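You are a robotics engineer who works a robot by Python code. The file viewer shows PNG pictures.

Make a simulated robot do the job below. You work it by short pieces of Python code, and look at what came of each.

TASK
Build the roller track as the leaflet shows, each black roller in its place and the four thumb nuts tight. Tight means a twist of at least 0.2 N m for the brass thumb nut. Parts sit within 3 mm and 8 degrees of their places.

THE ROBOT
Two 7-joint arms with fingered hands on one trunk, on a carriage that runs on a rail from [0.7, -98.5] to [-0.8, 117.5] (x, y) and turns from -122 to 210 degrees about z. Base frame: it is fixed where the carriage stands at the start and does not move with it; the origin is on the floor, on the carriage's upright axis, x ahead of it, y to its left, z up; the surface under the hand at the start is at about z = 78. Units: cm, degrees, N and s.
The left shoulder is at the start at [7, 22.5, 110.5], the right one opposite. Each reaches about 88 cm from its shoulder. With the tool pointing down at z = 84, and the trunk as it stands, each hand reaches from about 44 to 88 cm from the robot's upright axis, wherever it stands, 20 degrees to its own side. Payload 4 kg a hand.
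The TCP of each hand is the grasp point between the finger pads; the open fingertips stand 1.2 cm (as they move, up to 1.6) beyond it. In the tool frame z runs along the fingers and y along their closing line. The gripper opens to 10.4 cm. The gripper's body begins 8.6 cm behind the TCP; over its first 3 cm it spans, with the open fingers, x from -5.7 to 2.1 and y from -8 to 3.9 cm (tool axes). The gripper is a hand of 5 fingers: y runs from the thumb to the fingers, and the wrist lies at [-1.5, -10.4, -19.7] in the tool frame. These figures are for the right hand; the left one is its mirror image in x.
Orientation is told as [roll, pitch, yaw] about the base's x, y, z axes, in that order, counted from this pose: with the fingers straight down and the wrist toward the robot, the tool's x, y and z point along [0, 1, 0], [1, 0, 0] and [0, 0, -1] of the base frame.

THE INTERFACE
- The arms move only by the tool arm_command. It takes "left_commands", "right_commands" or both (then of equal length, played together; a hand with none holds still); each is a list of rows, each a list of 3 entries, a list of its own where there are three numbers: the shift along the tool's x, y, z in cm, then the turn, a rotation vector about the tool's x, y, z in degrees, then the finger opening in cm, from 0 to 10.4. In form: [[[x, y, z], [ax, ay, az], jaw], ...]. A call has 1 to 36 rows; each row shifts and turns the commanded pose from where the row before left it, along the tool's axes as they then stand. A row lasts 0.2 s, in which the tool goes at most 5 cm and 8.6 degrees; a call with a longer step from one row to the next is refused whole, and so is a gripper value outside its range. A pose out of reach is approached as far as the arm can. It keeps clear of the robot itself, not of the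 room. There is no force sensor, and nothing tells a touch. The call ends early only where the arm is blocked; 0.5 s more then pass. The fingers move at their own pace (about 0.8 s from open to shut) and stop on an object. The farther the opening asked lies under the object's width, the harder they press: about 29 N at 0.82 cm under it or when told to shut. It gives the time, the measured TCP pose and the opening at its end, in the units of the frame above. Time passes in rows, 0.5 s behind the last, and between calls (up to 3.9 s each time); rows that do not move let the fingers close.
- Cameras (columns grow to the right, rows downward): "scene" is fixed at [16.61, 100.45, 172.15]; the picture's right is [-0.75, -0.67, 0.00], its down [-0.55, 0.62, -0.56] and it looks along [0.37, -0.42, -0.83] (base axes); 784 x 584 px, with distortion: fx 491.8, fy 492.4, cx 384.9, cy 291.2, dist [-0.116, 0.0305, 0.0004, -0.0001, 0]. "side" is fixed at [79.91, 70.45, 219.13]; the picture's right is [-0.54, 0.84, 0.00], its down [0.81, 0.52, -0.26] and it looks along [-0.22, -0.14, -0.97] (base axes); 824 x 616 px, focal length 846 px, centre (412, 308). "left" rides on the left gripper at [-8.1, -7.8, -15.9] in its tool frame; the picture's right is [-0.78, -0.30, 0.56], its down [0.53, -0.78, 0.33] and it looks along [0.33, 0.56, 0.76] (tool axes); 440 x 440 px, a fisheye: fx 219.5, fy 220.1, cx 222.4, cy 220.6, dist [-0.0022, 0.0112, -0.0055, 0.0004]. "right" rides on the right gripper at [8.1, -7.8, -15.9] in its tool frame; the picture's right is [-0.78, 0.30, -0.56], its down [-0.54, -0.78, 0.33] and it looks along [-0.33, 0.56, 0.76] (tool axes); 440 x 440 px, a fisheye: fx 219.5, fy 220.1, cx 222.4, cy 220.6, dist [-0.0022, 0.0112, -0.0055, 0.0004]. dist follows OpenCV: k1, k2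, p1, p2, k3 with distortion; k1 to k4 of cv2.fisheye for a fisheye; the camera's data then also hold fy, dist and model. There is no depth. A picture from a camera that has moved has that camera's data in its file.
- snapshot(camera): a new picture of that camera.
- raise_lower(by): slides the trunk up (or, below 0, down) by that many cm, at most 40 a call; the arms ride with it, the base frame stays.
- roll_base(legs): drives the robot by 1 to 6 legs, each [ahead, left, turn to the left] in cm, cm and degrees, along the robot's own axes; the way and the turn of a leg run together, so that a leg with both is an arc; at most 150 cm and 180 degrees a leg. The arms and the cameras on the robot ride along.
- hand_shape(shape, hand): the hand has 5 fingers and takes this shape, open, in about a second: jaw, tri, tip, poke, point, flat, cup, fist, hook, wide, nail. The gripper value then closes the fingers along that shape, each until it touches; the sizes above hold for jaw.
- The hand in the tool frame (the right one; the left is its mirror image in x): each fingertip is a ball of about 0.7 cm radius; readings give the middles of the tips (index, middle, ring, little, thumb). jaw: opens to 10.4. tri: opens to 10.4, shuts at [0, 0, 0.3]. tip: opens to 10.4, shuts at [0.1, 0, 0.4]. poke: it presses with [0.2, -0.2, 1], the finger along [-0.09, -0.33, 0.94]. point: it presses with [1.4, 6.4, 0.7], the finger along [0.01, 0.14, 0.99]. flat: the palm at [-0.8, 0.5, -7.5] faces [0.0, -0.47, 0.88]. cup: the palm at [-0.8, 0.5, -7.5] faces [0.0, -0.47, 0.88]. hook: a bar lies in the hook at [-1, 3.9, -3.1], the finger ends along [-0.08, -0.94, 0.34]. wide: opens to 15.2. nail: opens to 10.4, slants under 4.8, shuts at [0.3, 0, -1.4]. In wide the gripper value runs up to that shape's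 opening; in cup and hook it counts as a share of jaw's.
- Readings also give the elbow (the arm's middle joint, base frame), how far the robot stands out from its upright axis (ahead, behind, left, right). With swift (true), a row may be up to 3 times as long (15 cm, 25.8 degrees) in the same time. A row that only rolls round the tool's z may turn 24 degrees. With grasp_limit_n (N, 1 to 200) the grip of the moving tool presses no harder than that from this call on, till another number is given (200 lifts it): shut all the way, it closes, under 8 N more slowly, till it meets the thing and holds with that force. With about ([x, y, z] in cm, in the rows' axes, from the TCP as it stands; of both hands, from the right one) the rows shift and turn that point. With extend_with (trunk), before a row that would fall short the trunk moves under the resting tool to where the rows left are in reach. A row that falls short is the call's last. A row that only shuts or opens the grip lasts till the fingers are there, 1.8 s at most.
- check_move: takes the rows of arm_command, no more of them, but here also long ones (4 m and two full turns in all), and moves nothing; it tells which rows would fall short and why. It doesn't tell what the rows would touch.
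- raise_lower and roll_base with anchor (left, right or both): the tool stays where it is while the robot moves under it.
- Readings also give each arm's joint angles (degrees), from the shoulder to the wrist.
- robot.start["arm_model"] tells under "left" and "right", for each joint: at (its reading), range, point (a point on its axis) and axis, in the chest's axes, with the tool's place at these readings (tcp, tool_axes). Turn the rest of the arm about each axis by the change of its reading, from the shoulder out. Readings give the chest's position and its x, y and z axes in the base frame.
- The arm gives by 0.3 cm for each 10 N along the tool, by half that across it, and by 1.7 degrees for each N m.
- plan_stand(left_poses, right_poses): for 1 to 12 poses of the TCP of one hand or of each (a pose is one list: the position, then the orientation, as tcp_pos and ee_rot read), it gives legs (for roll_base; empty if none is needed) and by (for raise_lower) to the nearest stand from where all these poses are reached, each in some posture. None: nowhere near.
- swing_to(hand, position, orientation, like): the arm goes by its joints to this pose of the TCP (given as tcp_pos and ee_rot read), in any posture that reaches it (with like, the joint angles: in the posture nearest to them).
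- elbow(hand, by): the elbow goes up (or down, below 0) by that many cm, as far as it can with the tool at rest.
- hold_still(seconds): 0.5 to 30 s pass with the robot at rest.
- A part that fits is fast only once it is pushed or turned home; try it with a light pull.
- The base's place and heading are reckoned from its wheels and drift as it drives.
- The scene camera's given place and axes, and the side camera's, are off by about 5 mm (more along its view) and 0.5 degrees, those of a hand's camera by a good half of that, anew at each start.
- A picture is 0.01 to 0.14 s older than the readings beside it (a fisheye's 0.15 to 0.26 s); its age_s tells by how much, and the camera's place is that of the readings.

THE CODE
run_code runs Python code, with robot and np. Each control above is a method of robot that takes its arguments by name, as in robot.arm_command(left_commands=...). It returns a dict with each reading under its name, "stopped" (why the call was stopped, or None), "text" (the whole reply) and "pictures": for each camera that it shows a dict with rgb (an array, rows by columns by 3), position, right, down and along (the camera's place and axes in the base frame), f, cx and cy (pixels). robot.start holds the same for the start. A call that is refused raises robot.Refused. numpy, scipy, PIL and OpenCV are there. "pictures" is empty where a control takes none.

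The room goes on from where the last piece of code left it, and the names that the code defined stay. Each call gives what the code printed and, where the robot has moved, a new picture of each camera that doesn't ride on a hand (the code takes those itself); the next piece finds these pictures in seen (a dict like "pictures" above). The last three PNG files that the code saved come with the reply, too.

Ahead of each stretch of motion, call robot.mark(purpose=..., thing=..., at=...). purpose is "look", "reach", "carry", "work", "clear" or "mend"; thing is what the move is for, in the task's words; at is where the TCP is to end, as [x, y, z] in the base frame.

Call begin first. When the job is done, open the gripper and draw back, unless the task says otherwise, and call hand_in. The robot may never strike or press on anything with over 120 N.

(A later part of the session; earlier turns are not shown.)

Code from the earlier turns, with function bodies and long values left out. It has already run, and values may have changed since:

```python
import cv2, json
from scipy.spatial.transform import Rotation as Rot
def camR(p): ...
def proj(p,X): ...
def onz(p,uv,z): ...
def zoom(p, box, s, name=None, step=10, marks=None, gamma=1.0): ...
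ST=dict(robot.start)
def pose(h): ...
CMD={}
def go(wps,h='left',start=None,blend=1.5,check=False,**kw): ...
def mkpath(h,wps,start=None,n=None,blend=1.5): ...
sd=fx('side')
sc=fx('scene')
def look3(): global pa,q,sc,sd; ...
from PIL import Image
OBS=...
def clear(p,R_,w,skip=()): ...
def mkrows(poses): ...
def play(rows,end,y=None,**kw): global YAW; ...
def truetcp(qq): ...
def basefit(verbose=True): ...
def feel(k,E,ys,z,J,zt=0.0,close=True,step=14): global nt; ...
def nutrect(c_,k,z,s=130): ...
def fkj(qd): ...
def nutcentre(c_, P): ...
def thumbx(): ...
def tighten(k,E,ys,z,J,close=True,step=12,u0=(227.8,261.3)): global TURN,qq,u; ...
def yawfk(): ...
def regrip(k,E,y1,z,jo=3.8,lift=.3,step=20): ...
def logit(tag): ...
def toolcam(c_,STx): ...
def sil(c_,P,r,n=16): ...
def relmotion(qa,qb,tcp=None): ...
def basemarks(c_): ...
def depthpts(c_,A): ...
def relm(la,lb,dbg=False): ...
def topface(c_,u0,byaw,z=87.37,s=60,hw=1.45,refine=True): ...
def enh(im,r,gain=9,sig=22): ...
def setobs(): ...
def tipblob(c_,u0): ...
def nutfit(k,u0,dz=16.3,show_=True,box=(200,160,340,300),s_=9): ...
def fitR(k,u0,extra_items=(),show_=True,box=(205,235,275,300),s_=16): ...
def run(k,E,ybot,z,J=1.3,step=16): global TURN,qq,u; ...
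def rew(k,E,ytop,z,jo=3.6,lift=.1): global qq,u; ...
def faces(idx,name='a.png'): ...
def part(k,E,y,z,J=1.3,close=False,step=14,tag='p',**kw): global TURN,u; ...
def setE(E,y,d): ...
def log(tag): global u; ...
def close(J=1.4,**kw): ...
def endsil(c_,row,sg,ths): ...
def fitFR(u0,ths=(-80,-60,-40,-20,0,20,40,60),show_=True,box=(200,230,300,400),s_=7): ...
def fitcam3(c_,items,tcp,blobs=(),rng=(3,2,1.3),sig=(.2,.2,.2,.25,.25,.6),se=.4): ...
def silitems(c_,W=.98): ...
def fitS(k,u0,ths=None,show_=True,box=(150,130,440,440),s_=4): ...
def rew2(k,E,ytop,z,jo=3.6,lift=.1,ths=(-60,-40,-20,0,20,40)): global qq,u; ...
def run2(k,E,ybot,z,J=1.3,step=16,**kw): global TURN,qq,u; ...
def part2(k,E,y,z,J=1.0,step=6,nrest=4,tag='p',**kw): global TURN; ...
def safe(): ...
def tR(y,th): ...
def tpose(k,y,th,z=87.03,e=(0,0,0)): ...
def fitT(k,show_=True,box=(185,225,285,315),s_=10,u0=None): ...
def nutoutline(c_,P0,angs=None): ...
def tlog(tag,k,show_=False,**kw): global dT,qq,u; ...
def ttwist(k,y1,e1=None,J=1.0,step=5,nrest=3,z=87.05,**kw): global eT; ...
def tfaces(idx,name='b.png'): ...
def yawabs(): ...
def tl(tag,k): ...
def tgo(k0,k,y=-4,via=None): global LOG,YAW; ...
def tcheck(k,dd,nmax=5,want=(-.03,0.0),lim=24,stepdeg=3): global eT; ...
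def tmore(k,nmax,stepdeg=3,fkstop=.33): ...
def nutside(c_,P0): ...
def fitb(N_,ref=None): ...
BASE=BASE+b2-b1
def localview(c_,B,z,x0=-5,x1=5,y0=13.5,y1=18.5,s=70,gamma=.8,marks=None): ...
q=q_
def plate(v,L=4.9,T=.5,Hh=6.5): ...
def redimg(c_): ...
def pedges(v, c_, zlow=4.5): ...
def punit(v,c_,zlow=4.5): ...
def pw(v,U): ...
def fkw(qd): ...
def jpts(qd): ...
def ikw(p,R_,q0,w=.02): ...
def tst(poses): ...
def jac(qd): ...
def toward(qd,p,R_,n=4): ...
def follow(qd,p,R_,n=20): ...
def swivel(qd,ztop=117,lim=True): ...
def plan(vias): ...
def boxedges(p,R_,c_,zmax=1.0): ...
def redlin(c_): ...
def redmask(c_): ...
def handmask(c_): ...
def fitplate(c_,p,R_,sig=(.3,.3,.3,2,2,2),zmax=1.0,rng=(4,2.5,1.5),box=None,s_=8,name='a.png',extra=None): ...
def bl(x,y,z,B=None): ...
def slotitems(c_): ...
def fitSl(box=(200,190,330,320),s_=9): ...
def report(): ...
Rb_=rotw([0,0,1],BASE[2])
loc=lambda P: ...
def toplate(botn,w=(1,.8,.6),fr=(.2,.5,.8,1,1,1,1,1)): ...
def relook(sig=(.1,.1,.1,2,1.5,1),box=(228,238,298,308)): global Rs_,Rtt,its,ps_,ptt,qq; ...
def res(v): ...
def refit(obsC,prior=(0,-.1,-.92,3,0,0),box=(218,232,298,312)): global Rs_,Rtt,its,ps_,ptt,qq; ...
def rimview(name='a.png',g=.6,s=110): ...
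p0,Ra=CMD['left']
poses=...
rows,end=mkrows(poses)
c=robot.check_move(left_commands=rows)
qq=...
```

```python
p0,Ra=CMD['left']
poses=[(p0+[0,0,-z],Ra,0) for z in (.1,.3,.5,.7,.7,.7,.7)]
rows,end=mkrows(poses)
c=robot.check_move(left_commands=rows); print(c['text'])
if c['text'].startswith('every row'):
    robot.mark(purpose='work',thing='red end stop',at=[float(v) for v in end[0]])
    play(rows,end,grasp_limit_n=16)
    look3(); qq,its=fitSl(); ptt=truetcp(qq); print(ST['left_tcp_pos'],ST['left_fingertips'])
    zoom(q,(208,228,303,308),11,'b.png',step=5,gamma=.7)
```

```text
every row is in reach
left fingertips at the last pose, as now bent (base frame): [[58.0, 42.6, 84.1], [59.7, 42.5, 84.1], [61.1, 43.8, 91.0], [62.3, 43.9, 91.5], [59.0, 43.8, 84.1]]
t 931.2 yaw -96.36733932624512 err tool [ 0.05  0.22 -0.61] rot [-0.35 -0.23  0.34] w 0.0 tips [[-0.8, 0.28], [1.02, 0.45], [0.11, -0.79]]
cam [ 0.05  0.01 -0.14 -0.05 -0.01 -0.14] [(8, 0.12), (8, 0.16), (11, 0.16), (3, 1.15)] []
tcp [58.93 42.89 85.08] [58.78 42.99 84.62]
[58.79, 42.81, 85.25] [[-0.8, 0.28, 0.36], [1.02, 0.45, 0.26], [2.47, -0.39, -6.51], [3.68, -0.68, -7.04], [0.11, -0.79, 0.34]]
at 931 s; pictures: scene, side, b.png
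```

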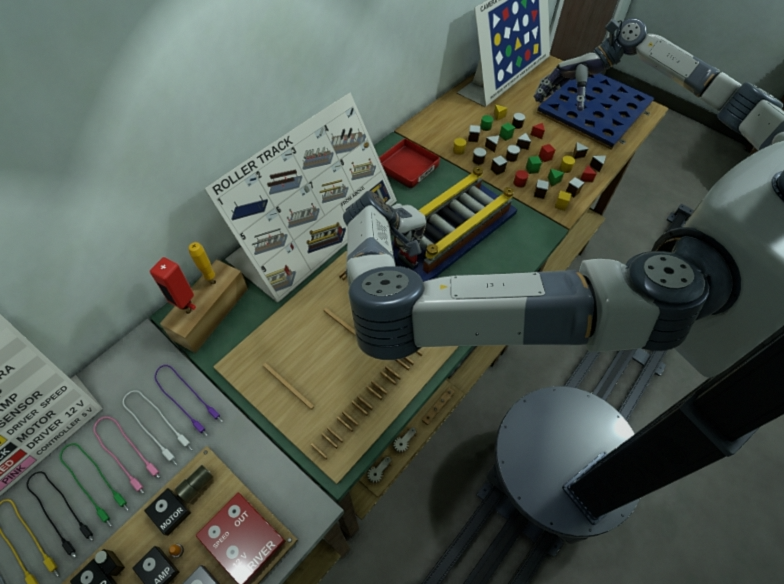

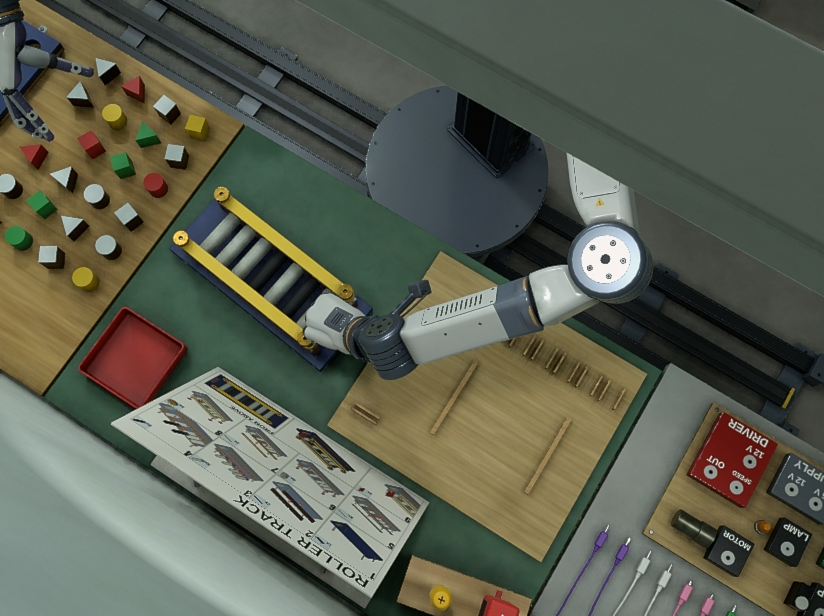

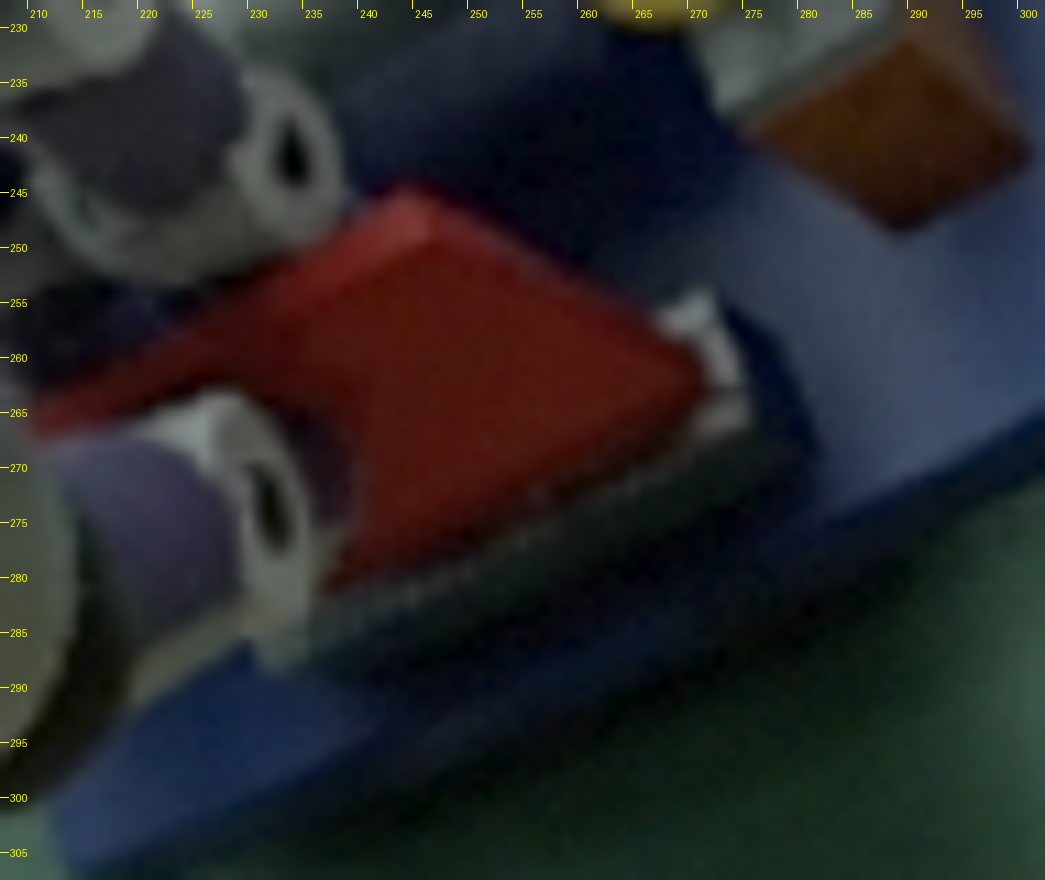

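```python
zoom(sc,(195,85,405,305),5,'a.png',step=20,gamma=.9)
zoom(sd,(105,360,435,616),4,'b.png',step=20,gamma=.9)
Image.fromarray(cv2.resize(q['rgb'],None,fx=2.4,fy=2.4,interpolation=cv2.INTER_CUBIC)).save('c.png')
import glob; print(glob.glob('*.png'))
```

```text
['a.png', 'c.png', 'd.png', 'b.png']
at 931 s; pictures: a.png, b.png, c.png
```

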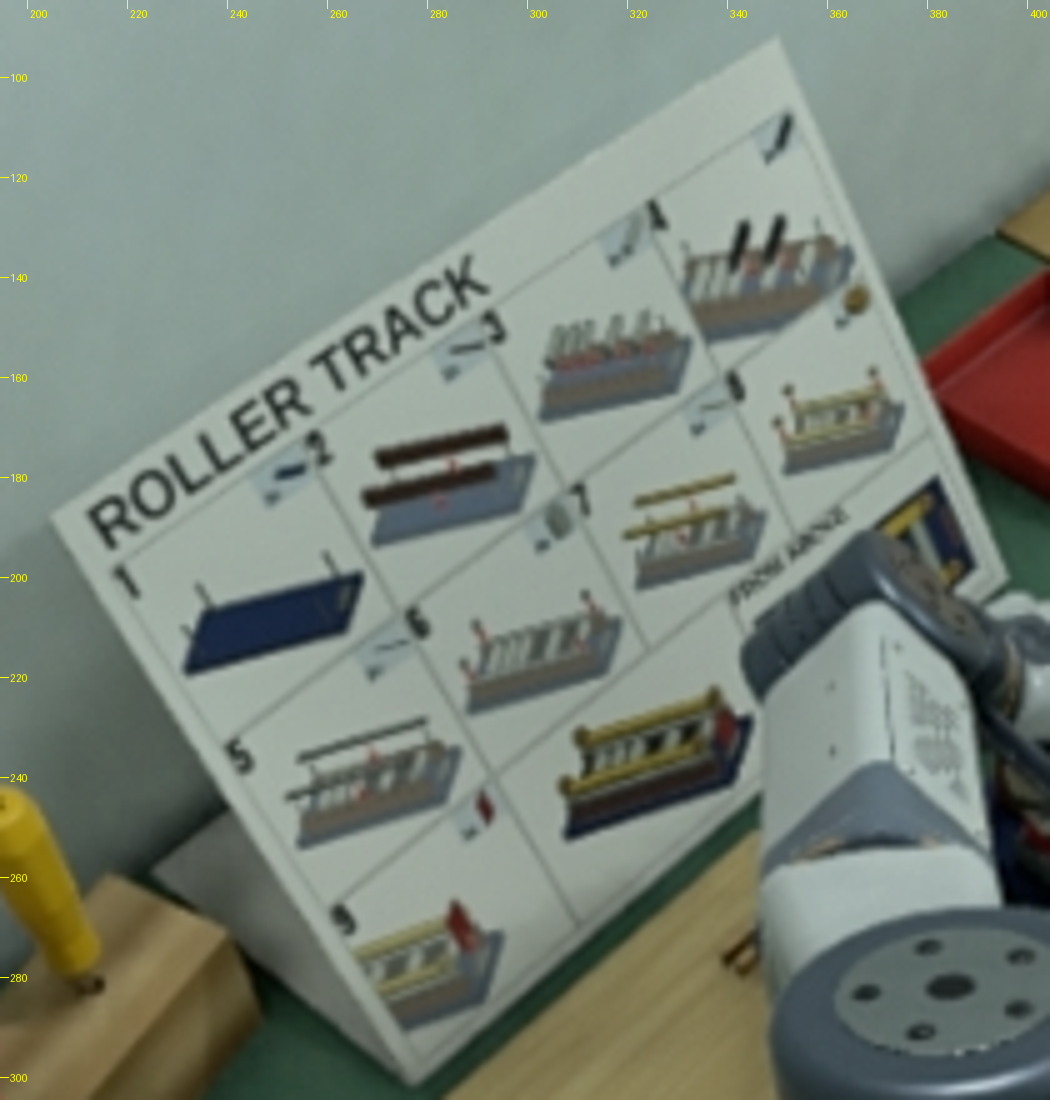

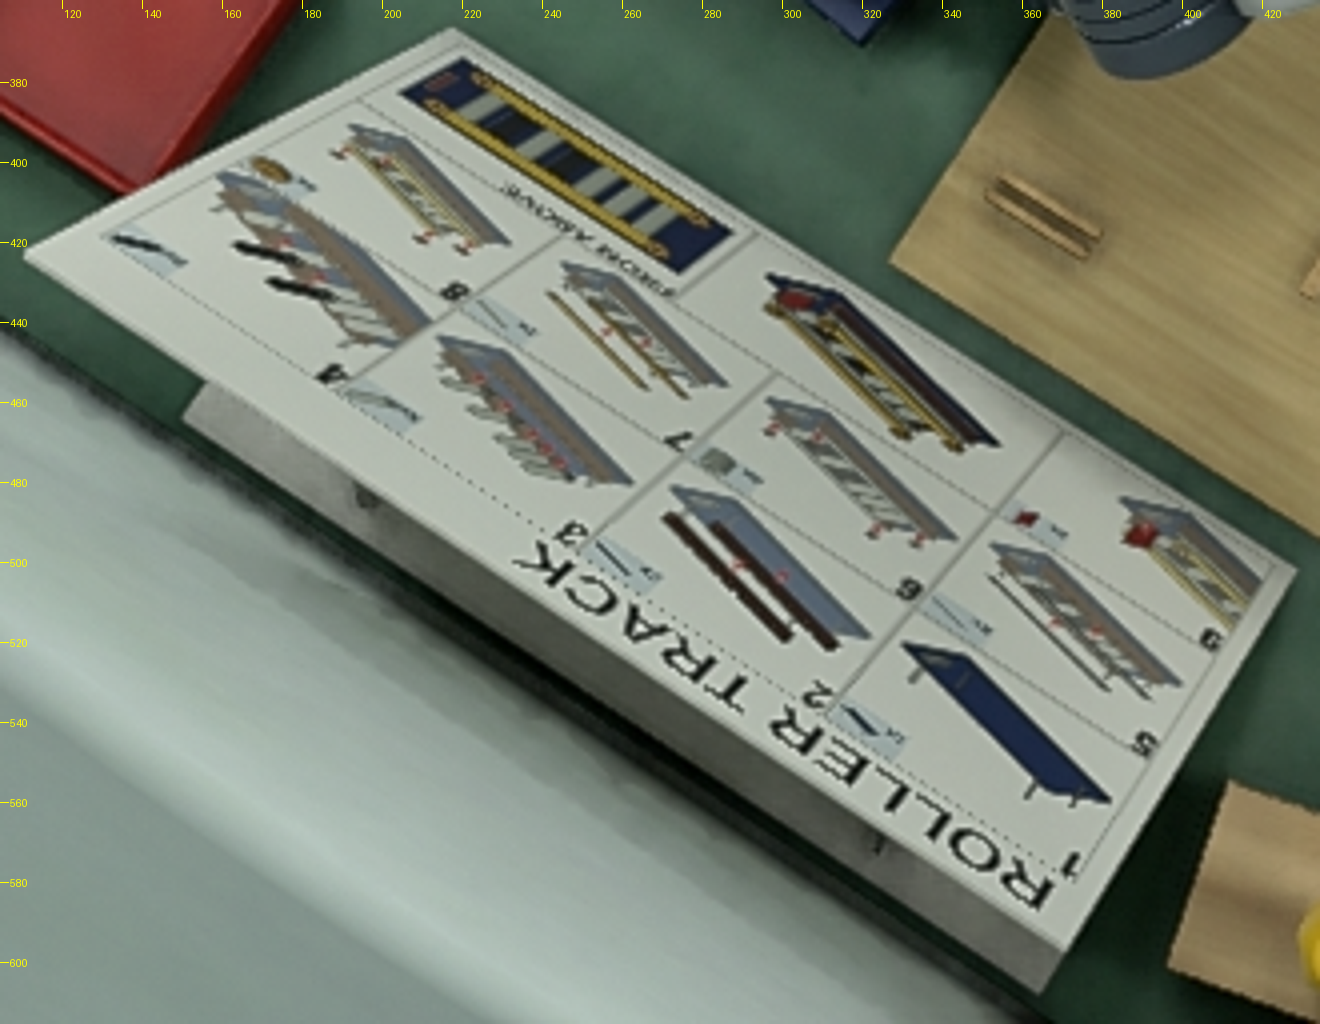

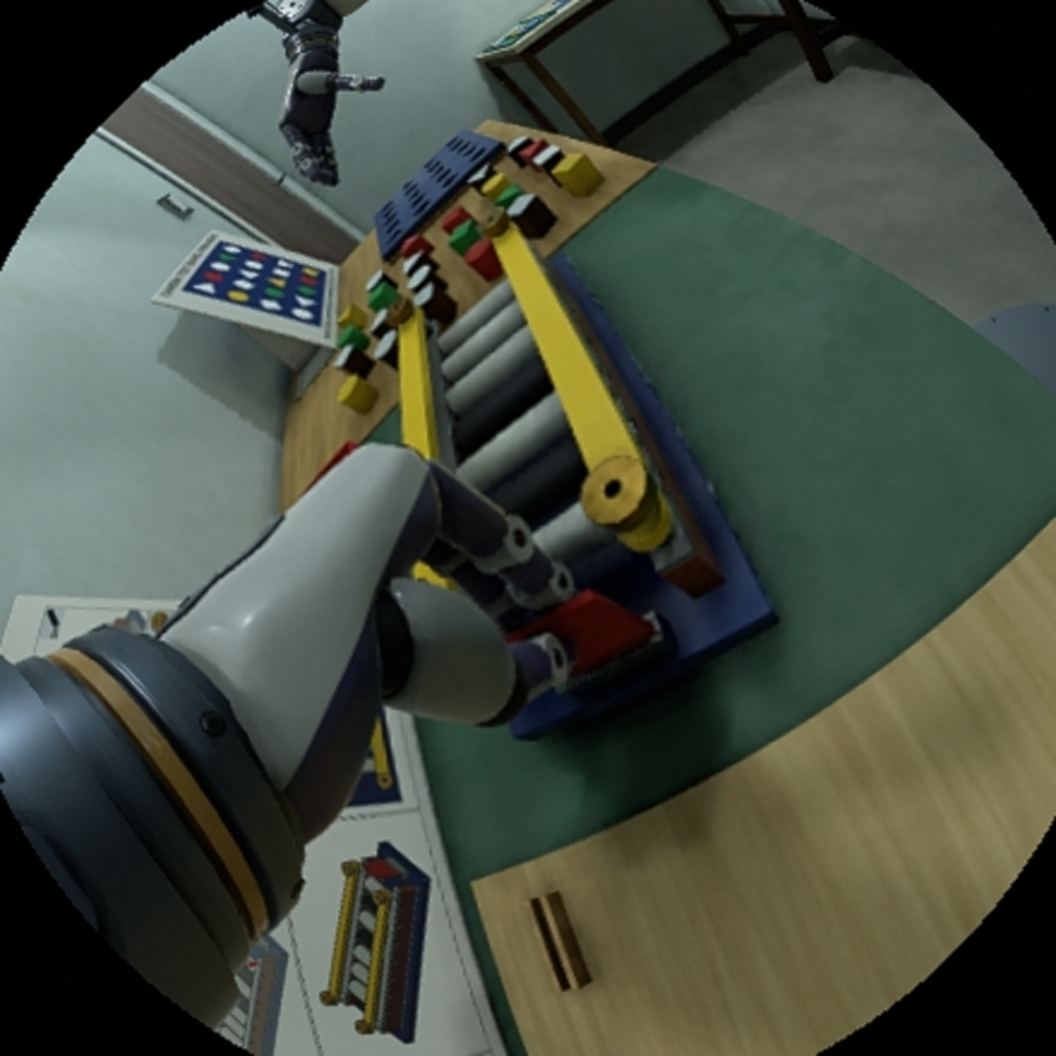

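```python
p0,Ra=CMD['left']; pseat=p0+[0,0,.7]
poses=[(p0+Rb_@np.array([0,.08,0])*f+[0,0,z],Ra,0) for z,f in ((.35,.5),(.7,1),(.95,1),(1.15,1),(1.15,1),(1.15,1),(1.15,1))]
rows,end=mkrows(poses)
c=robot.check_move(left_commands=rows); print(c['text'])
if c['text'].startswith('every row'):
    robot.mark(purpose='work',thing='red end stop',at=[float(v) for v in end[0]])
    play(rows,end,grasp_limit_n=8)
    look3(); qq,its=fitSl(); ptt=truetcp(qq); print(ST['left_tcp_pos'],ST['left_fingertips'])
    zoom(q,(208,228,303,308),11,'b.png',step=5,gamma=.7)
```

```text
every row is in reach
left fingertips at the last pose, as now bent (base frame): [[58.1, 42.8, 85.2], [59.9, 42.6, 85.4], [61.1, 43.8, 92.2], [62.3, 44.0, 92.7], [59.0, 43.9, 85.2]]
t 932.8 yaw -96.36733932624512 err tool [0.13 0.08 0.09] rot [-0.14 -0.04  0.02] w 0.0 tips [[-0.77, 0.35], [0.71, 0.35], [0.01, -0.85]]
cam [ 0.02  0.02 -0.2   0.   -0.03 -0.22] [(7, 0.07), (7, 0.09), (11, 0.27), (3, 1.22)] []
tcp [58.94 43.14 85.5 ] [58.79 43.07 85.77]
[58.92, 42.97, 85.7] [[-0.77, 0.35, 0.4], [0.71, 0.35, 0.41], [2.47, -0.39, -6.51], [3.68, -0.68, -7.04], [0.01, -0.85, 0.3]]
at 933 s; pictures: scene, side, b.png
```

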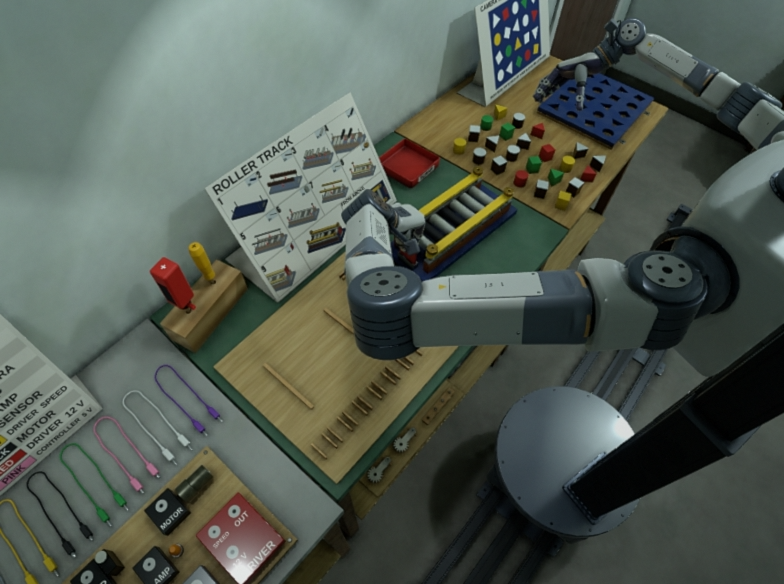

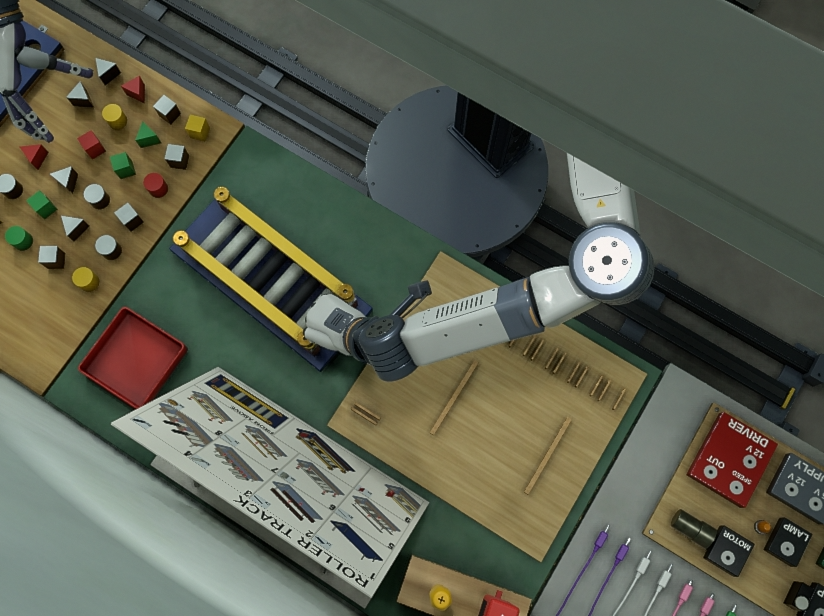

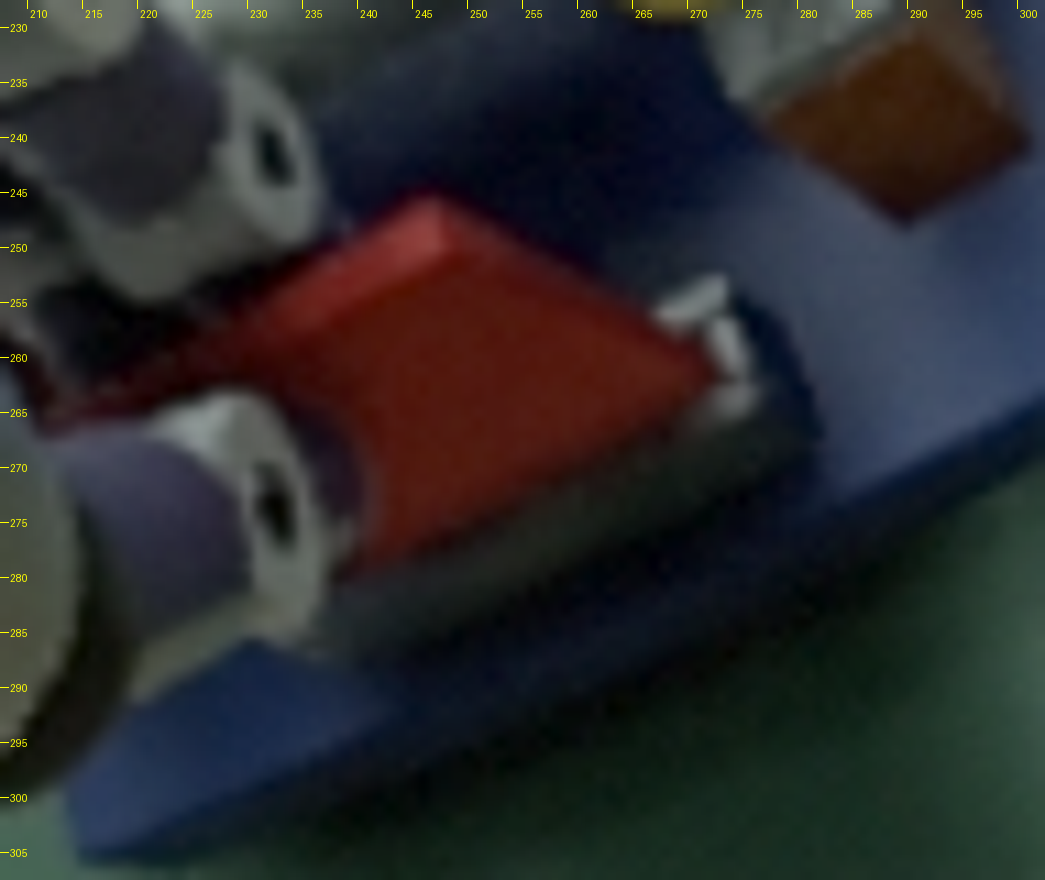

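```python
rimview('a.png')
zt=ptt[2]+.88
for nm,u in [('top near out',(247.7,250)),('top near in',(246.3,245.2)),('top mid out',(232,258.3)),('top mid in',(234,251.7))]:
    print(nm,[loc(np.array(onz(qq,u,z)).ravel()).round(2).tolist() for z in (zt,zt-.15)])
Rtt=camR(qq).T@camR(q)@pose('left')[1]
t=np.array(ST['left_fingertips'])[[0,1,4]]; print(loc(ptt+t@Rtt.T).round(2))
```

```text
top near out [[-2.52, 16.38, 86.38], [-2.45, 16.29, 86.23]]
top near in [[-2.53, 15.92, 86.38], [-2.46, 15.83, 86.23]]
top mid out [[-0.92, 16.32, 86.38], [-0.83, 16.23, 86.23]]
top mid in [[-1.27, 15.86, 86.38], [-1.19, 15.77, 86.23]]
[[-0.69 15.56 85.09]
 [ 0.79 15.63 85.15]
 [ 0.03 16.8  85.14]]
at 933 s; pictures: a.png
```

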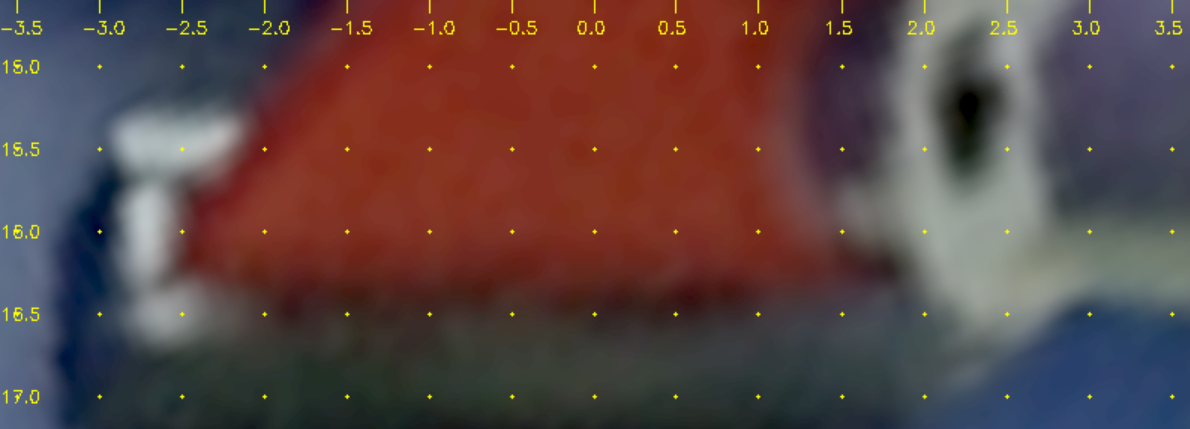

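```python
p0,Ra=CMD['left']; pd_=p0+Rb_@np.array([0,-.06,0])+[0,0,-.5]
print(clear(pd_,Ra,2.6,skip=('stop',)), list(OBS))
pu=pd_+[0,0,.12]
pend=np.array([52.,52.,102.])
poses=[((p0+pd_)/2,Ra,0),(pd_,Ra,0),(pd_,Ra,0),(pu,Ra,0),(pu,Ra,2.6)]
rowsA,endA=mkrows(poses)
c=robot.check_move(left_commands=rowsA); print(c['text'])
if c['text'].startswith('every row'):
    robot.mark(purpose='work',thing='red end stop',at=[float(v) for v in pu])
    play(rowsA[:4],(pu,Ra))
    robot.mark(purpose='clear',thing='red end stop',at=[float(v) for v in pend])
    wps=[(pu,Ra,2.6,1),(pu+[0,0,1.2],Ra,2.6,.6),(pu+[0,0,5],Ra,3.,1.6),(pu+[-1,1.5,10],Ra,5,2.5),(pend,Ra,7,3)]
    rowsB,endB,j=mkpath('left',wps[1:],CMD['left'],blend=1.5)
    print(len(rowsB),[np.round(r[0],1).tolist()+[round(r[2],1)] for r in rowsB])
    print(robot.check_move(left_commands=rowsB[:36])['text'])
```

```text
[('FL', 1.78), ('NL', 1.82)] ['stop', 'tray', 'base', 'F', 'N', 'FL', 'FR', 'NL', 'NR']
every row is in reach
left fingertips at the last pose, as now bent (base frame): [[58.0, 42.7, 84.8], [59.6, 42.6, 84.9], [61.1, 43.8, 91.8], [62.3, 43.9, 92.3], [58.9, 43.8, 84.9]]
t 933.9 yaw -96.36733932624512 err tool [ 0.17  0.01 -0.02] rot [-0.24 -0.04  0.12] w 0.0 tips [[-0.92, 0.46], [0.78, 0.46], [0.01, -0.85]]
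12 [[0.0, 0.0, -0.2, 2.6], [0.0, 0.0, -0.5, 2.6], [0.0, 0.1, -0.9, 2.6], [0.1, 0.1, -1.5, 3.0], [0.0, 0.1, -1.7, 3.0], [-0.3, -0.3, -2.1, 5.0], [-0.5, -0.6, -2.4, 5.0], [-1.1, -1.2, -2.1, 7.0], [-1.5, -1.7, -1.9, 7.0], [-1.5, -1.7, -1.9, 7.0], [-1.4, -1.5, -1.7, 7.0], [-0.5, -0.6, -0.6, 7.0]]
every row is in reach
left fingertips at the last pose, as now bent (base frame): [[51.2, 51.7, 101.4], [52.9, 51.5, 101.5], [54.4, 52.8, 108.4], [55.6, 52.9, 108.9], [52.2, 52.8, 101.5]]
at 934 s; pictures: scene, side
```

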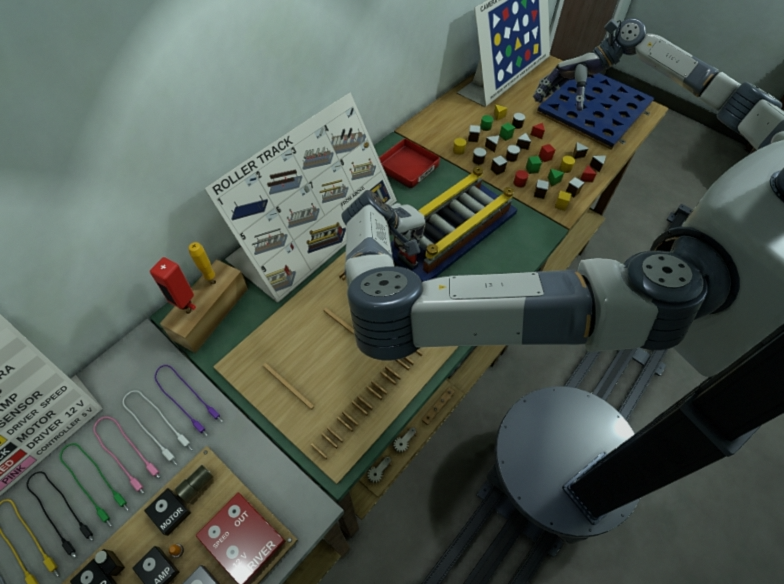

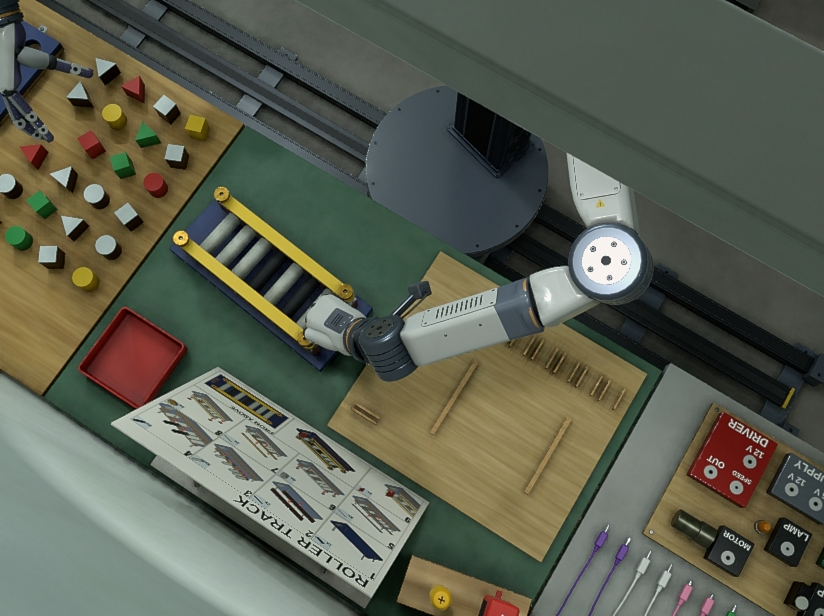

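```python
p0,Ra=CMD['left']
poses=[(p0,Ra,2.6)]+[(p0+[0,0,z],Ra,j) for z,j in ((.5,2.6),(1.4,2.6),(2.8,3.),(4.4,4.),(5.6,5.),(6,5.),(6,5.),(6,5.))]
rows,end=mkrows(poses)
c=robot.check_move(left_commands=rows); print(c['text'])
if c['text'].startswith('every row'):
    play(rows,end)
    look3(); qq,its=fitSl(); ptt=truetcp(qq)
    zoom(q,(218,208,318,298),10,'b.png',step=5,gamma=.7); rimview('a.png')
```

```text
every row is in reach
left fingertips at the last pose, as now bent (base frame): [[58.0, 42.7, 90.8], [59.7, 42.5, 90.9], [61.2, 43.8, 97.8], [62.4, 43.9, 98.3], [58.9, 43.8, 90.9]]
t 936.7 yaw -96.36733932624512 err tool [ 0.05 -0.02  0.06] rot [-0.13  0.06  0.11] w 4.68 tips [[-0.81, 3.21], [0.84, 3.17], [-0.01, -3.13]]
cam [ 0.01 -0.07 -0.13  0.01 -0.04 -0.13] [(5, 0.09), (5, 0.26), (8, 0.31), (7, 0.12)] []
tcp [58.93 43.05 91.16] [58.78 43.01 91.39]
at 937 s; pictures: scene, side, b.png, a.png
```

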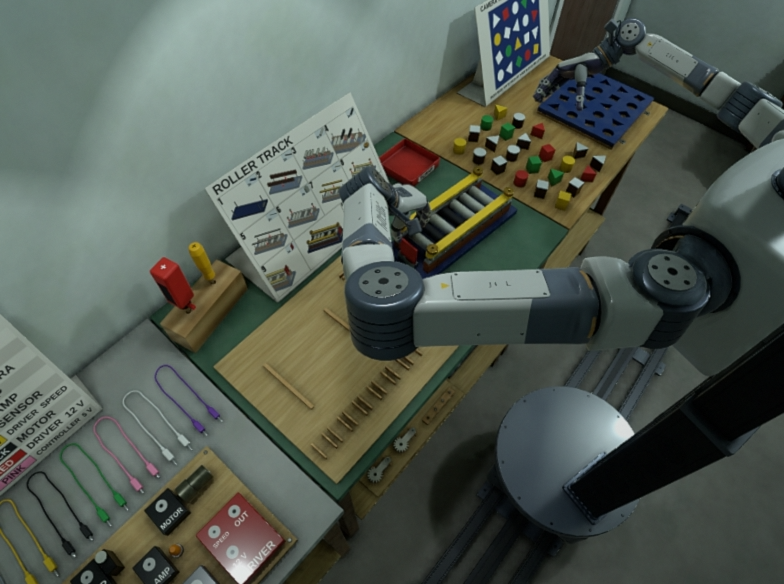

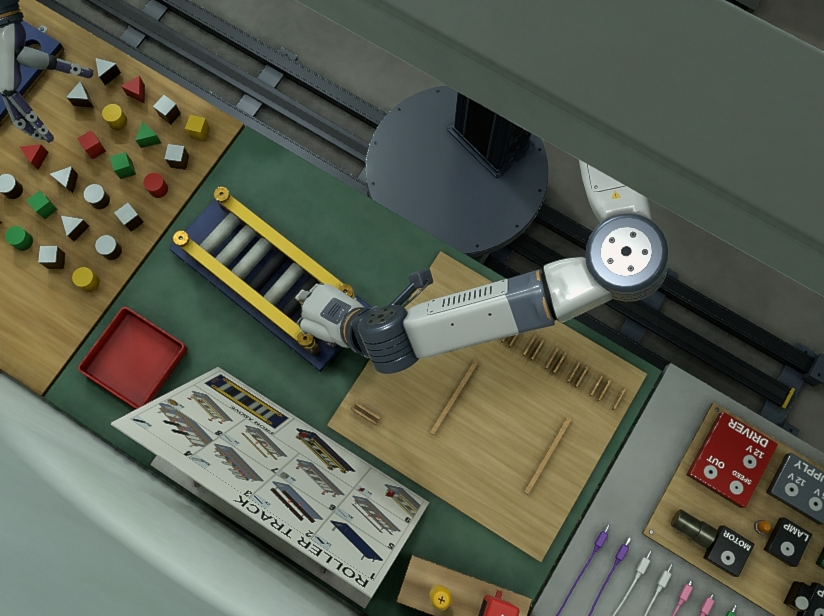

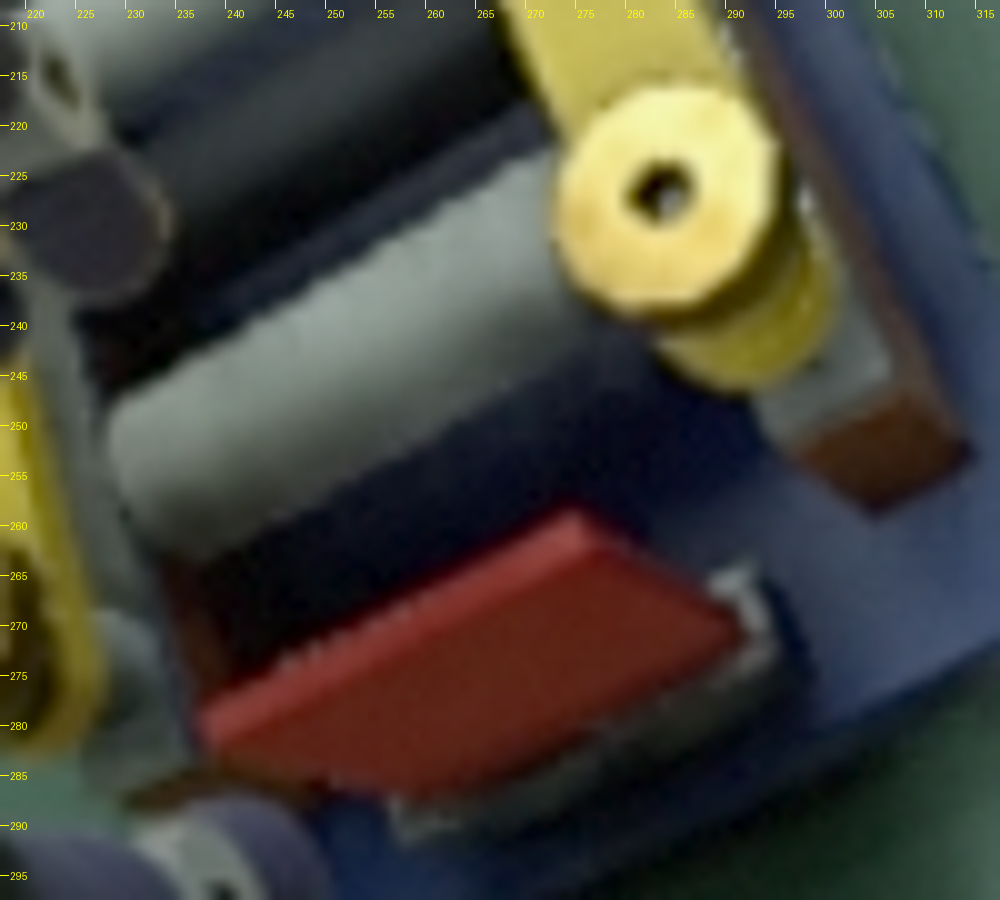

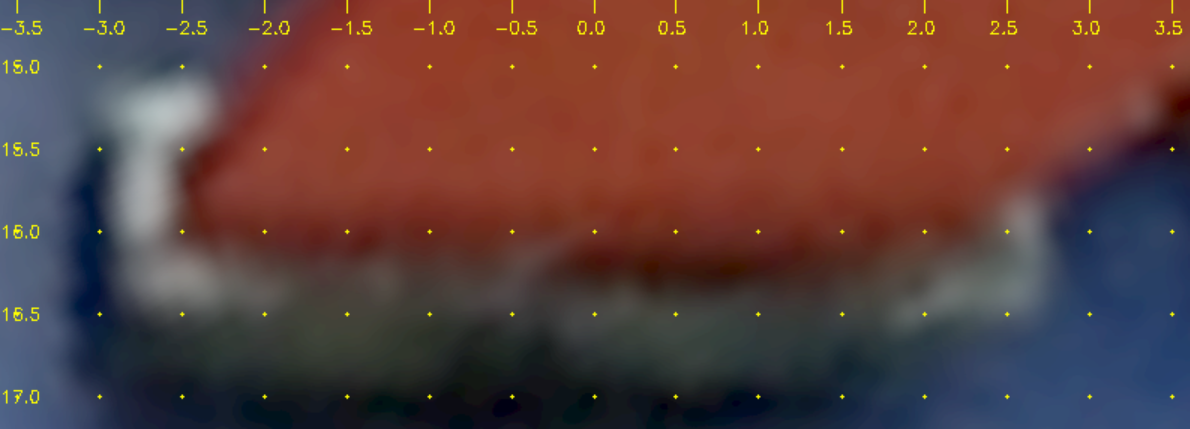

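```python
TCs=[('near in',(274.6,258)),('near out',(276.4,262.2)),('far in',(237,278.6)),('far out',(238.3,282.6))]
for z in (86.0,86.2,86.4): print(z,[loc(np.array(onz(qq,u,z)).ravel())[:2].round(2).tolist() for n_,u in TCs])
qq_rel=qq
pend=np.array([52.,58.,100.]); p0,Ra=CMD['left']
wps=[(p0+[-1,2,3.5],Ra,7,2.5),(pend,Ra,9,3)]
rowsB,endB,j=mkpath('left',wps,CMD['left'],blend=1.5)
c=robot.check_move(left_commands=rowsB[:36]); print(c['text'])
if c['text'].startswith('every row'):
    robot.mark(purpose='clear',thing='red end stop',at=[float(v) for v in pend])
    go(wps,start=CMD['left'],blend=1.5)
    look3()
    zoom(sd,(150,165,400,390),5,'a.png',step=20,gamma=.8)
    zoom(sc,(370,150,530,300),7,'b.png',step=20,gamma=.8)
    Image.fromarray(cv2.resize(q['rgb'],None,fx=2.4,fy=2.4,interpolation=cv2.INTER_CUBIC)).save('c.png')
```

```text
86.0 [[-2.48, 15.32], [-2.5, 15.84], [2.53, 15.4], [2.51, 15.92]]
86.2 [[-2.54, 15.41], [-2.56, 15.93], [2.42, 15.49], [2.4, 16.0]]
86.4 [[-2.6, 15.5], [-2.62, 16.01], [2.31, 15.58], [2.29, 16.08]]
every row is in reach
left fingertips at the last pose, as now bent (base frame): [[51.0, 54.9, 99.7], [52.8, 54.8, 99.7], [54.5, 59.0, 105.4], [55.5, 59.1, 106.1], [52.4, 61.2, 99.3]]
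rows 9 err [ 0.09 -0.05 -0.17] [-0.24 -0.04  0.22]
t 939.0 stopped None pos [52.09, 57.95, 99.83] rot [2.5, -4.4, -93.7] w 9.16 q [89.8, 86.1, -95.5, 102.2, 127.4, -66.0, -73.8] elbow [25.1, 84.37, 122.14] chest [-0.14, 33.13, 122.13]
  tips [[-0.87, 5.19, 0.5], [0.97, 5.18, 0.44], [2.47, -0.71, -5.5], [3.63, -0.82, -6.25], [0.1, -5.29, 0.32]]
at 939 s; pictures: scene, side, a.png, b.png, c.png
```

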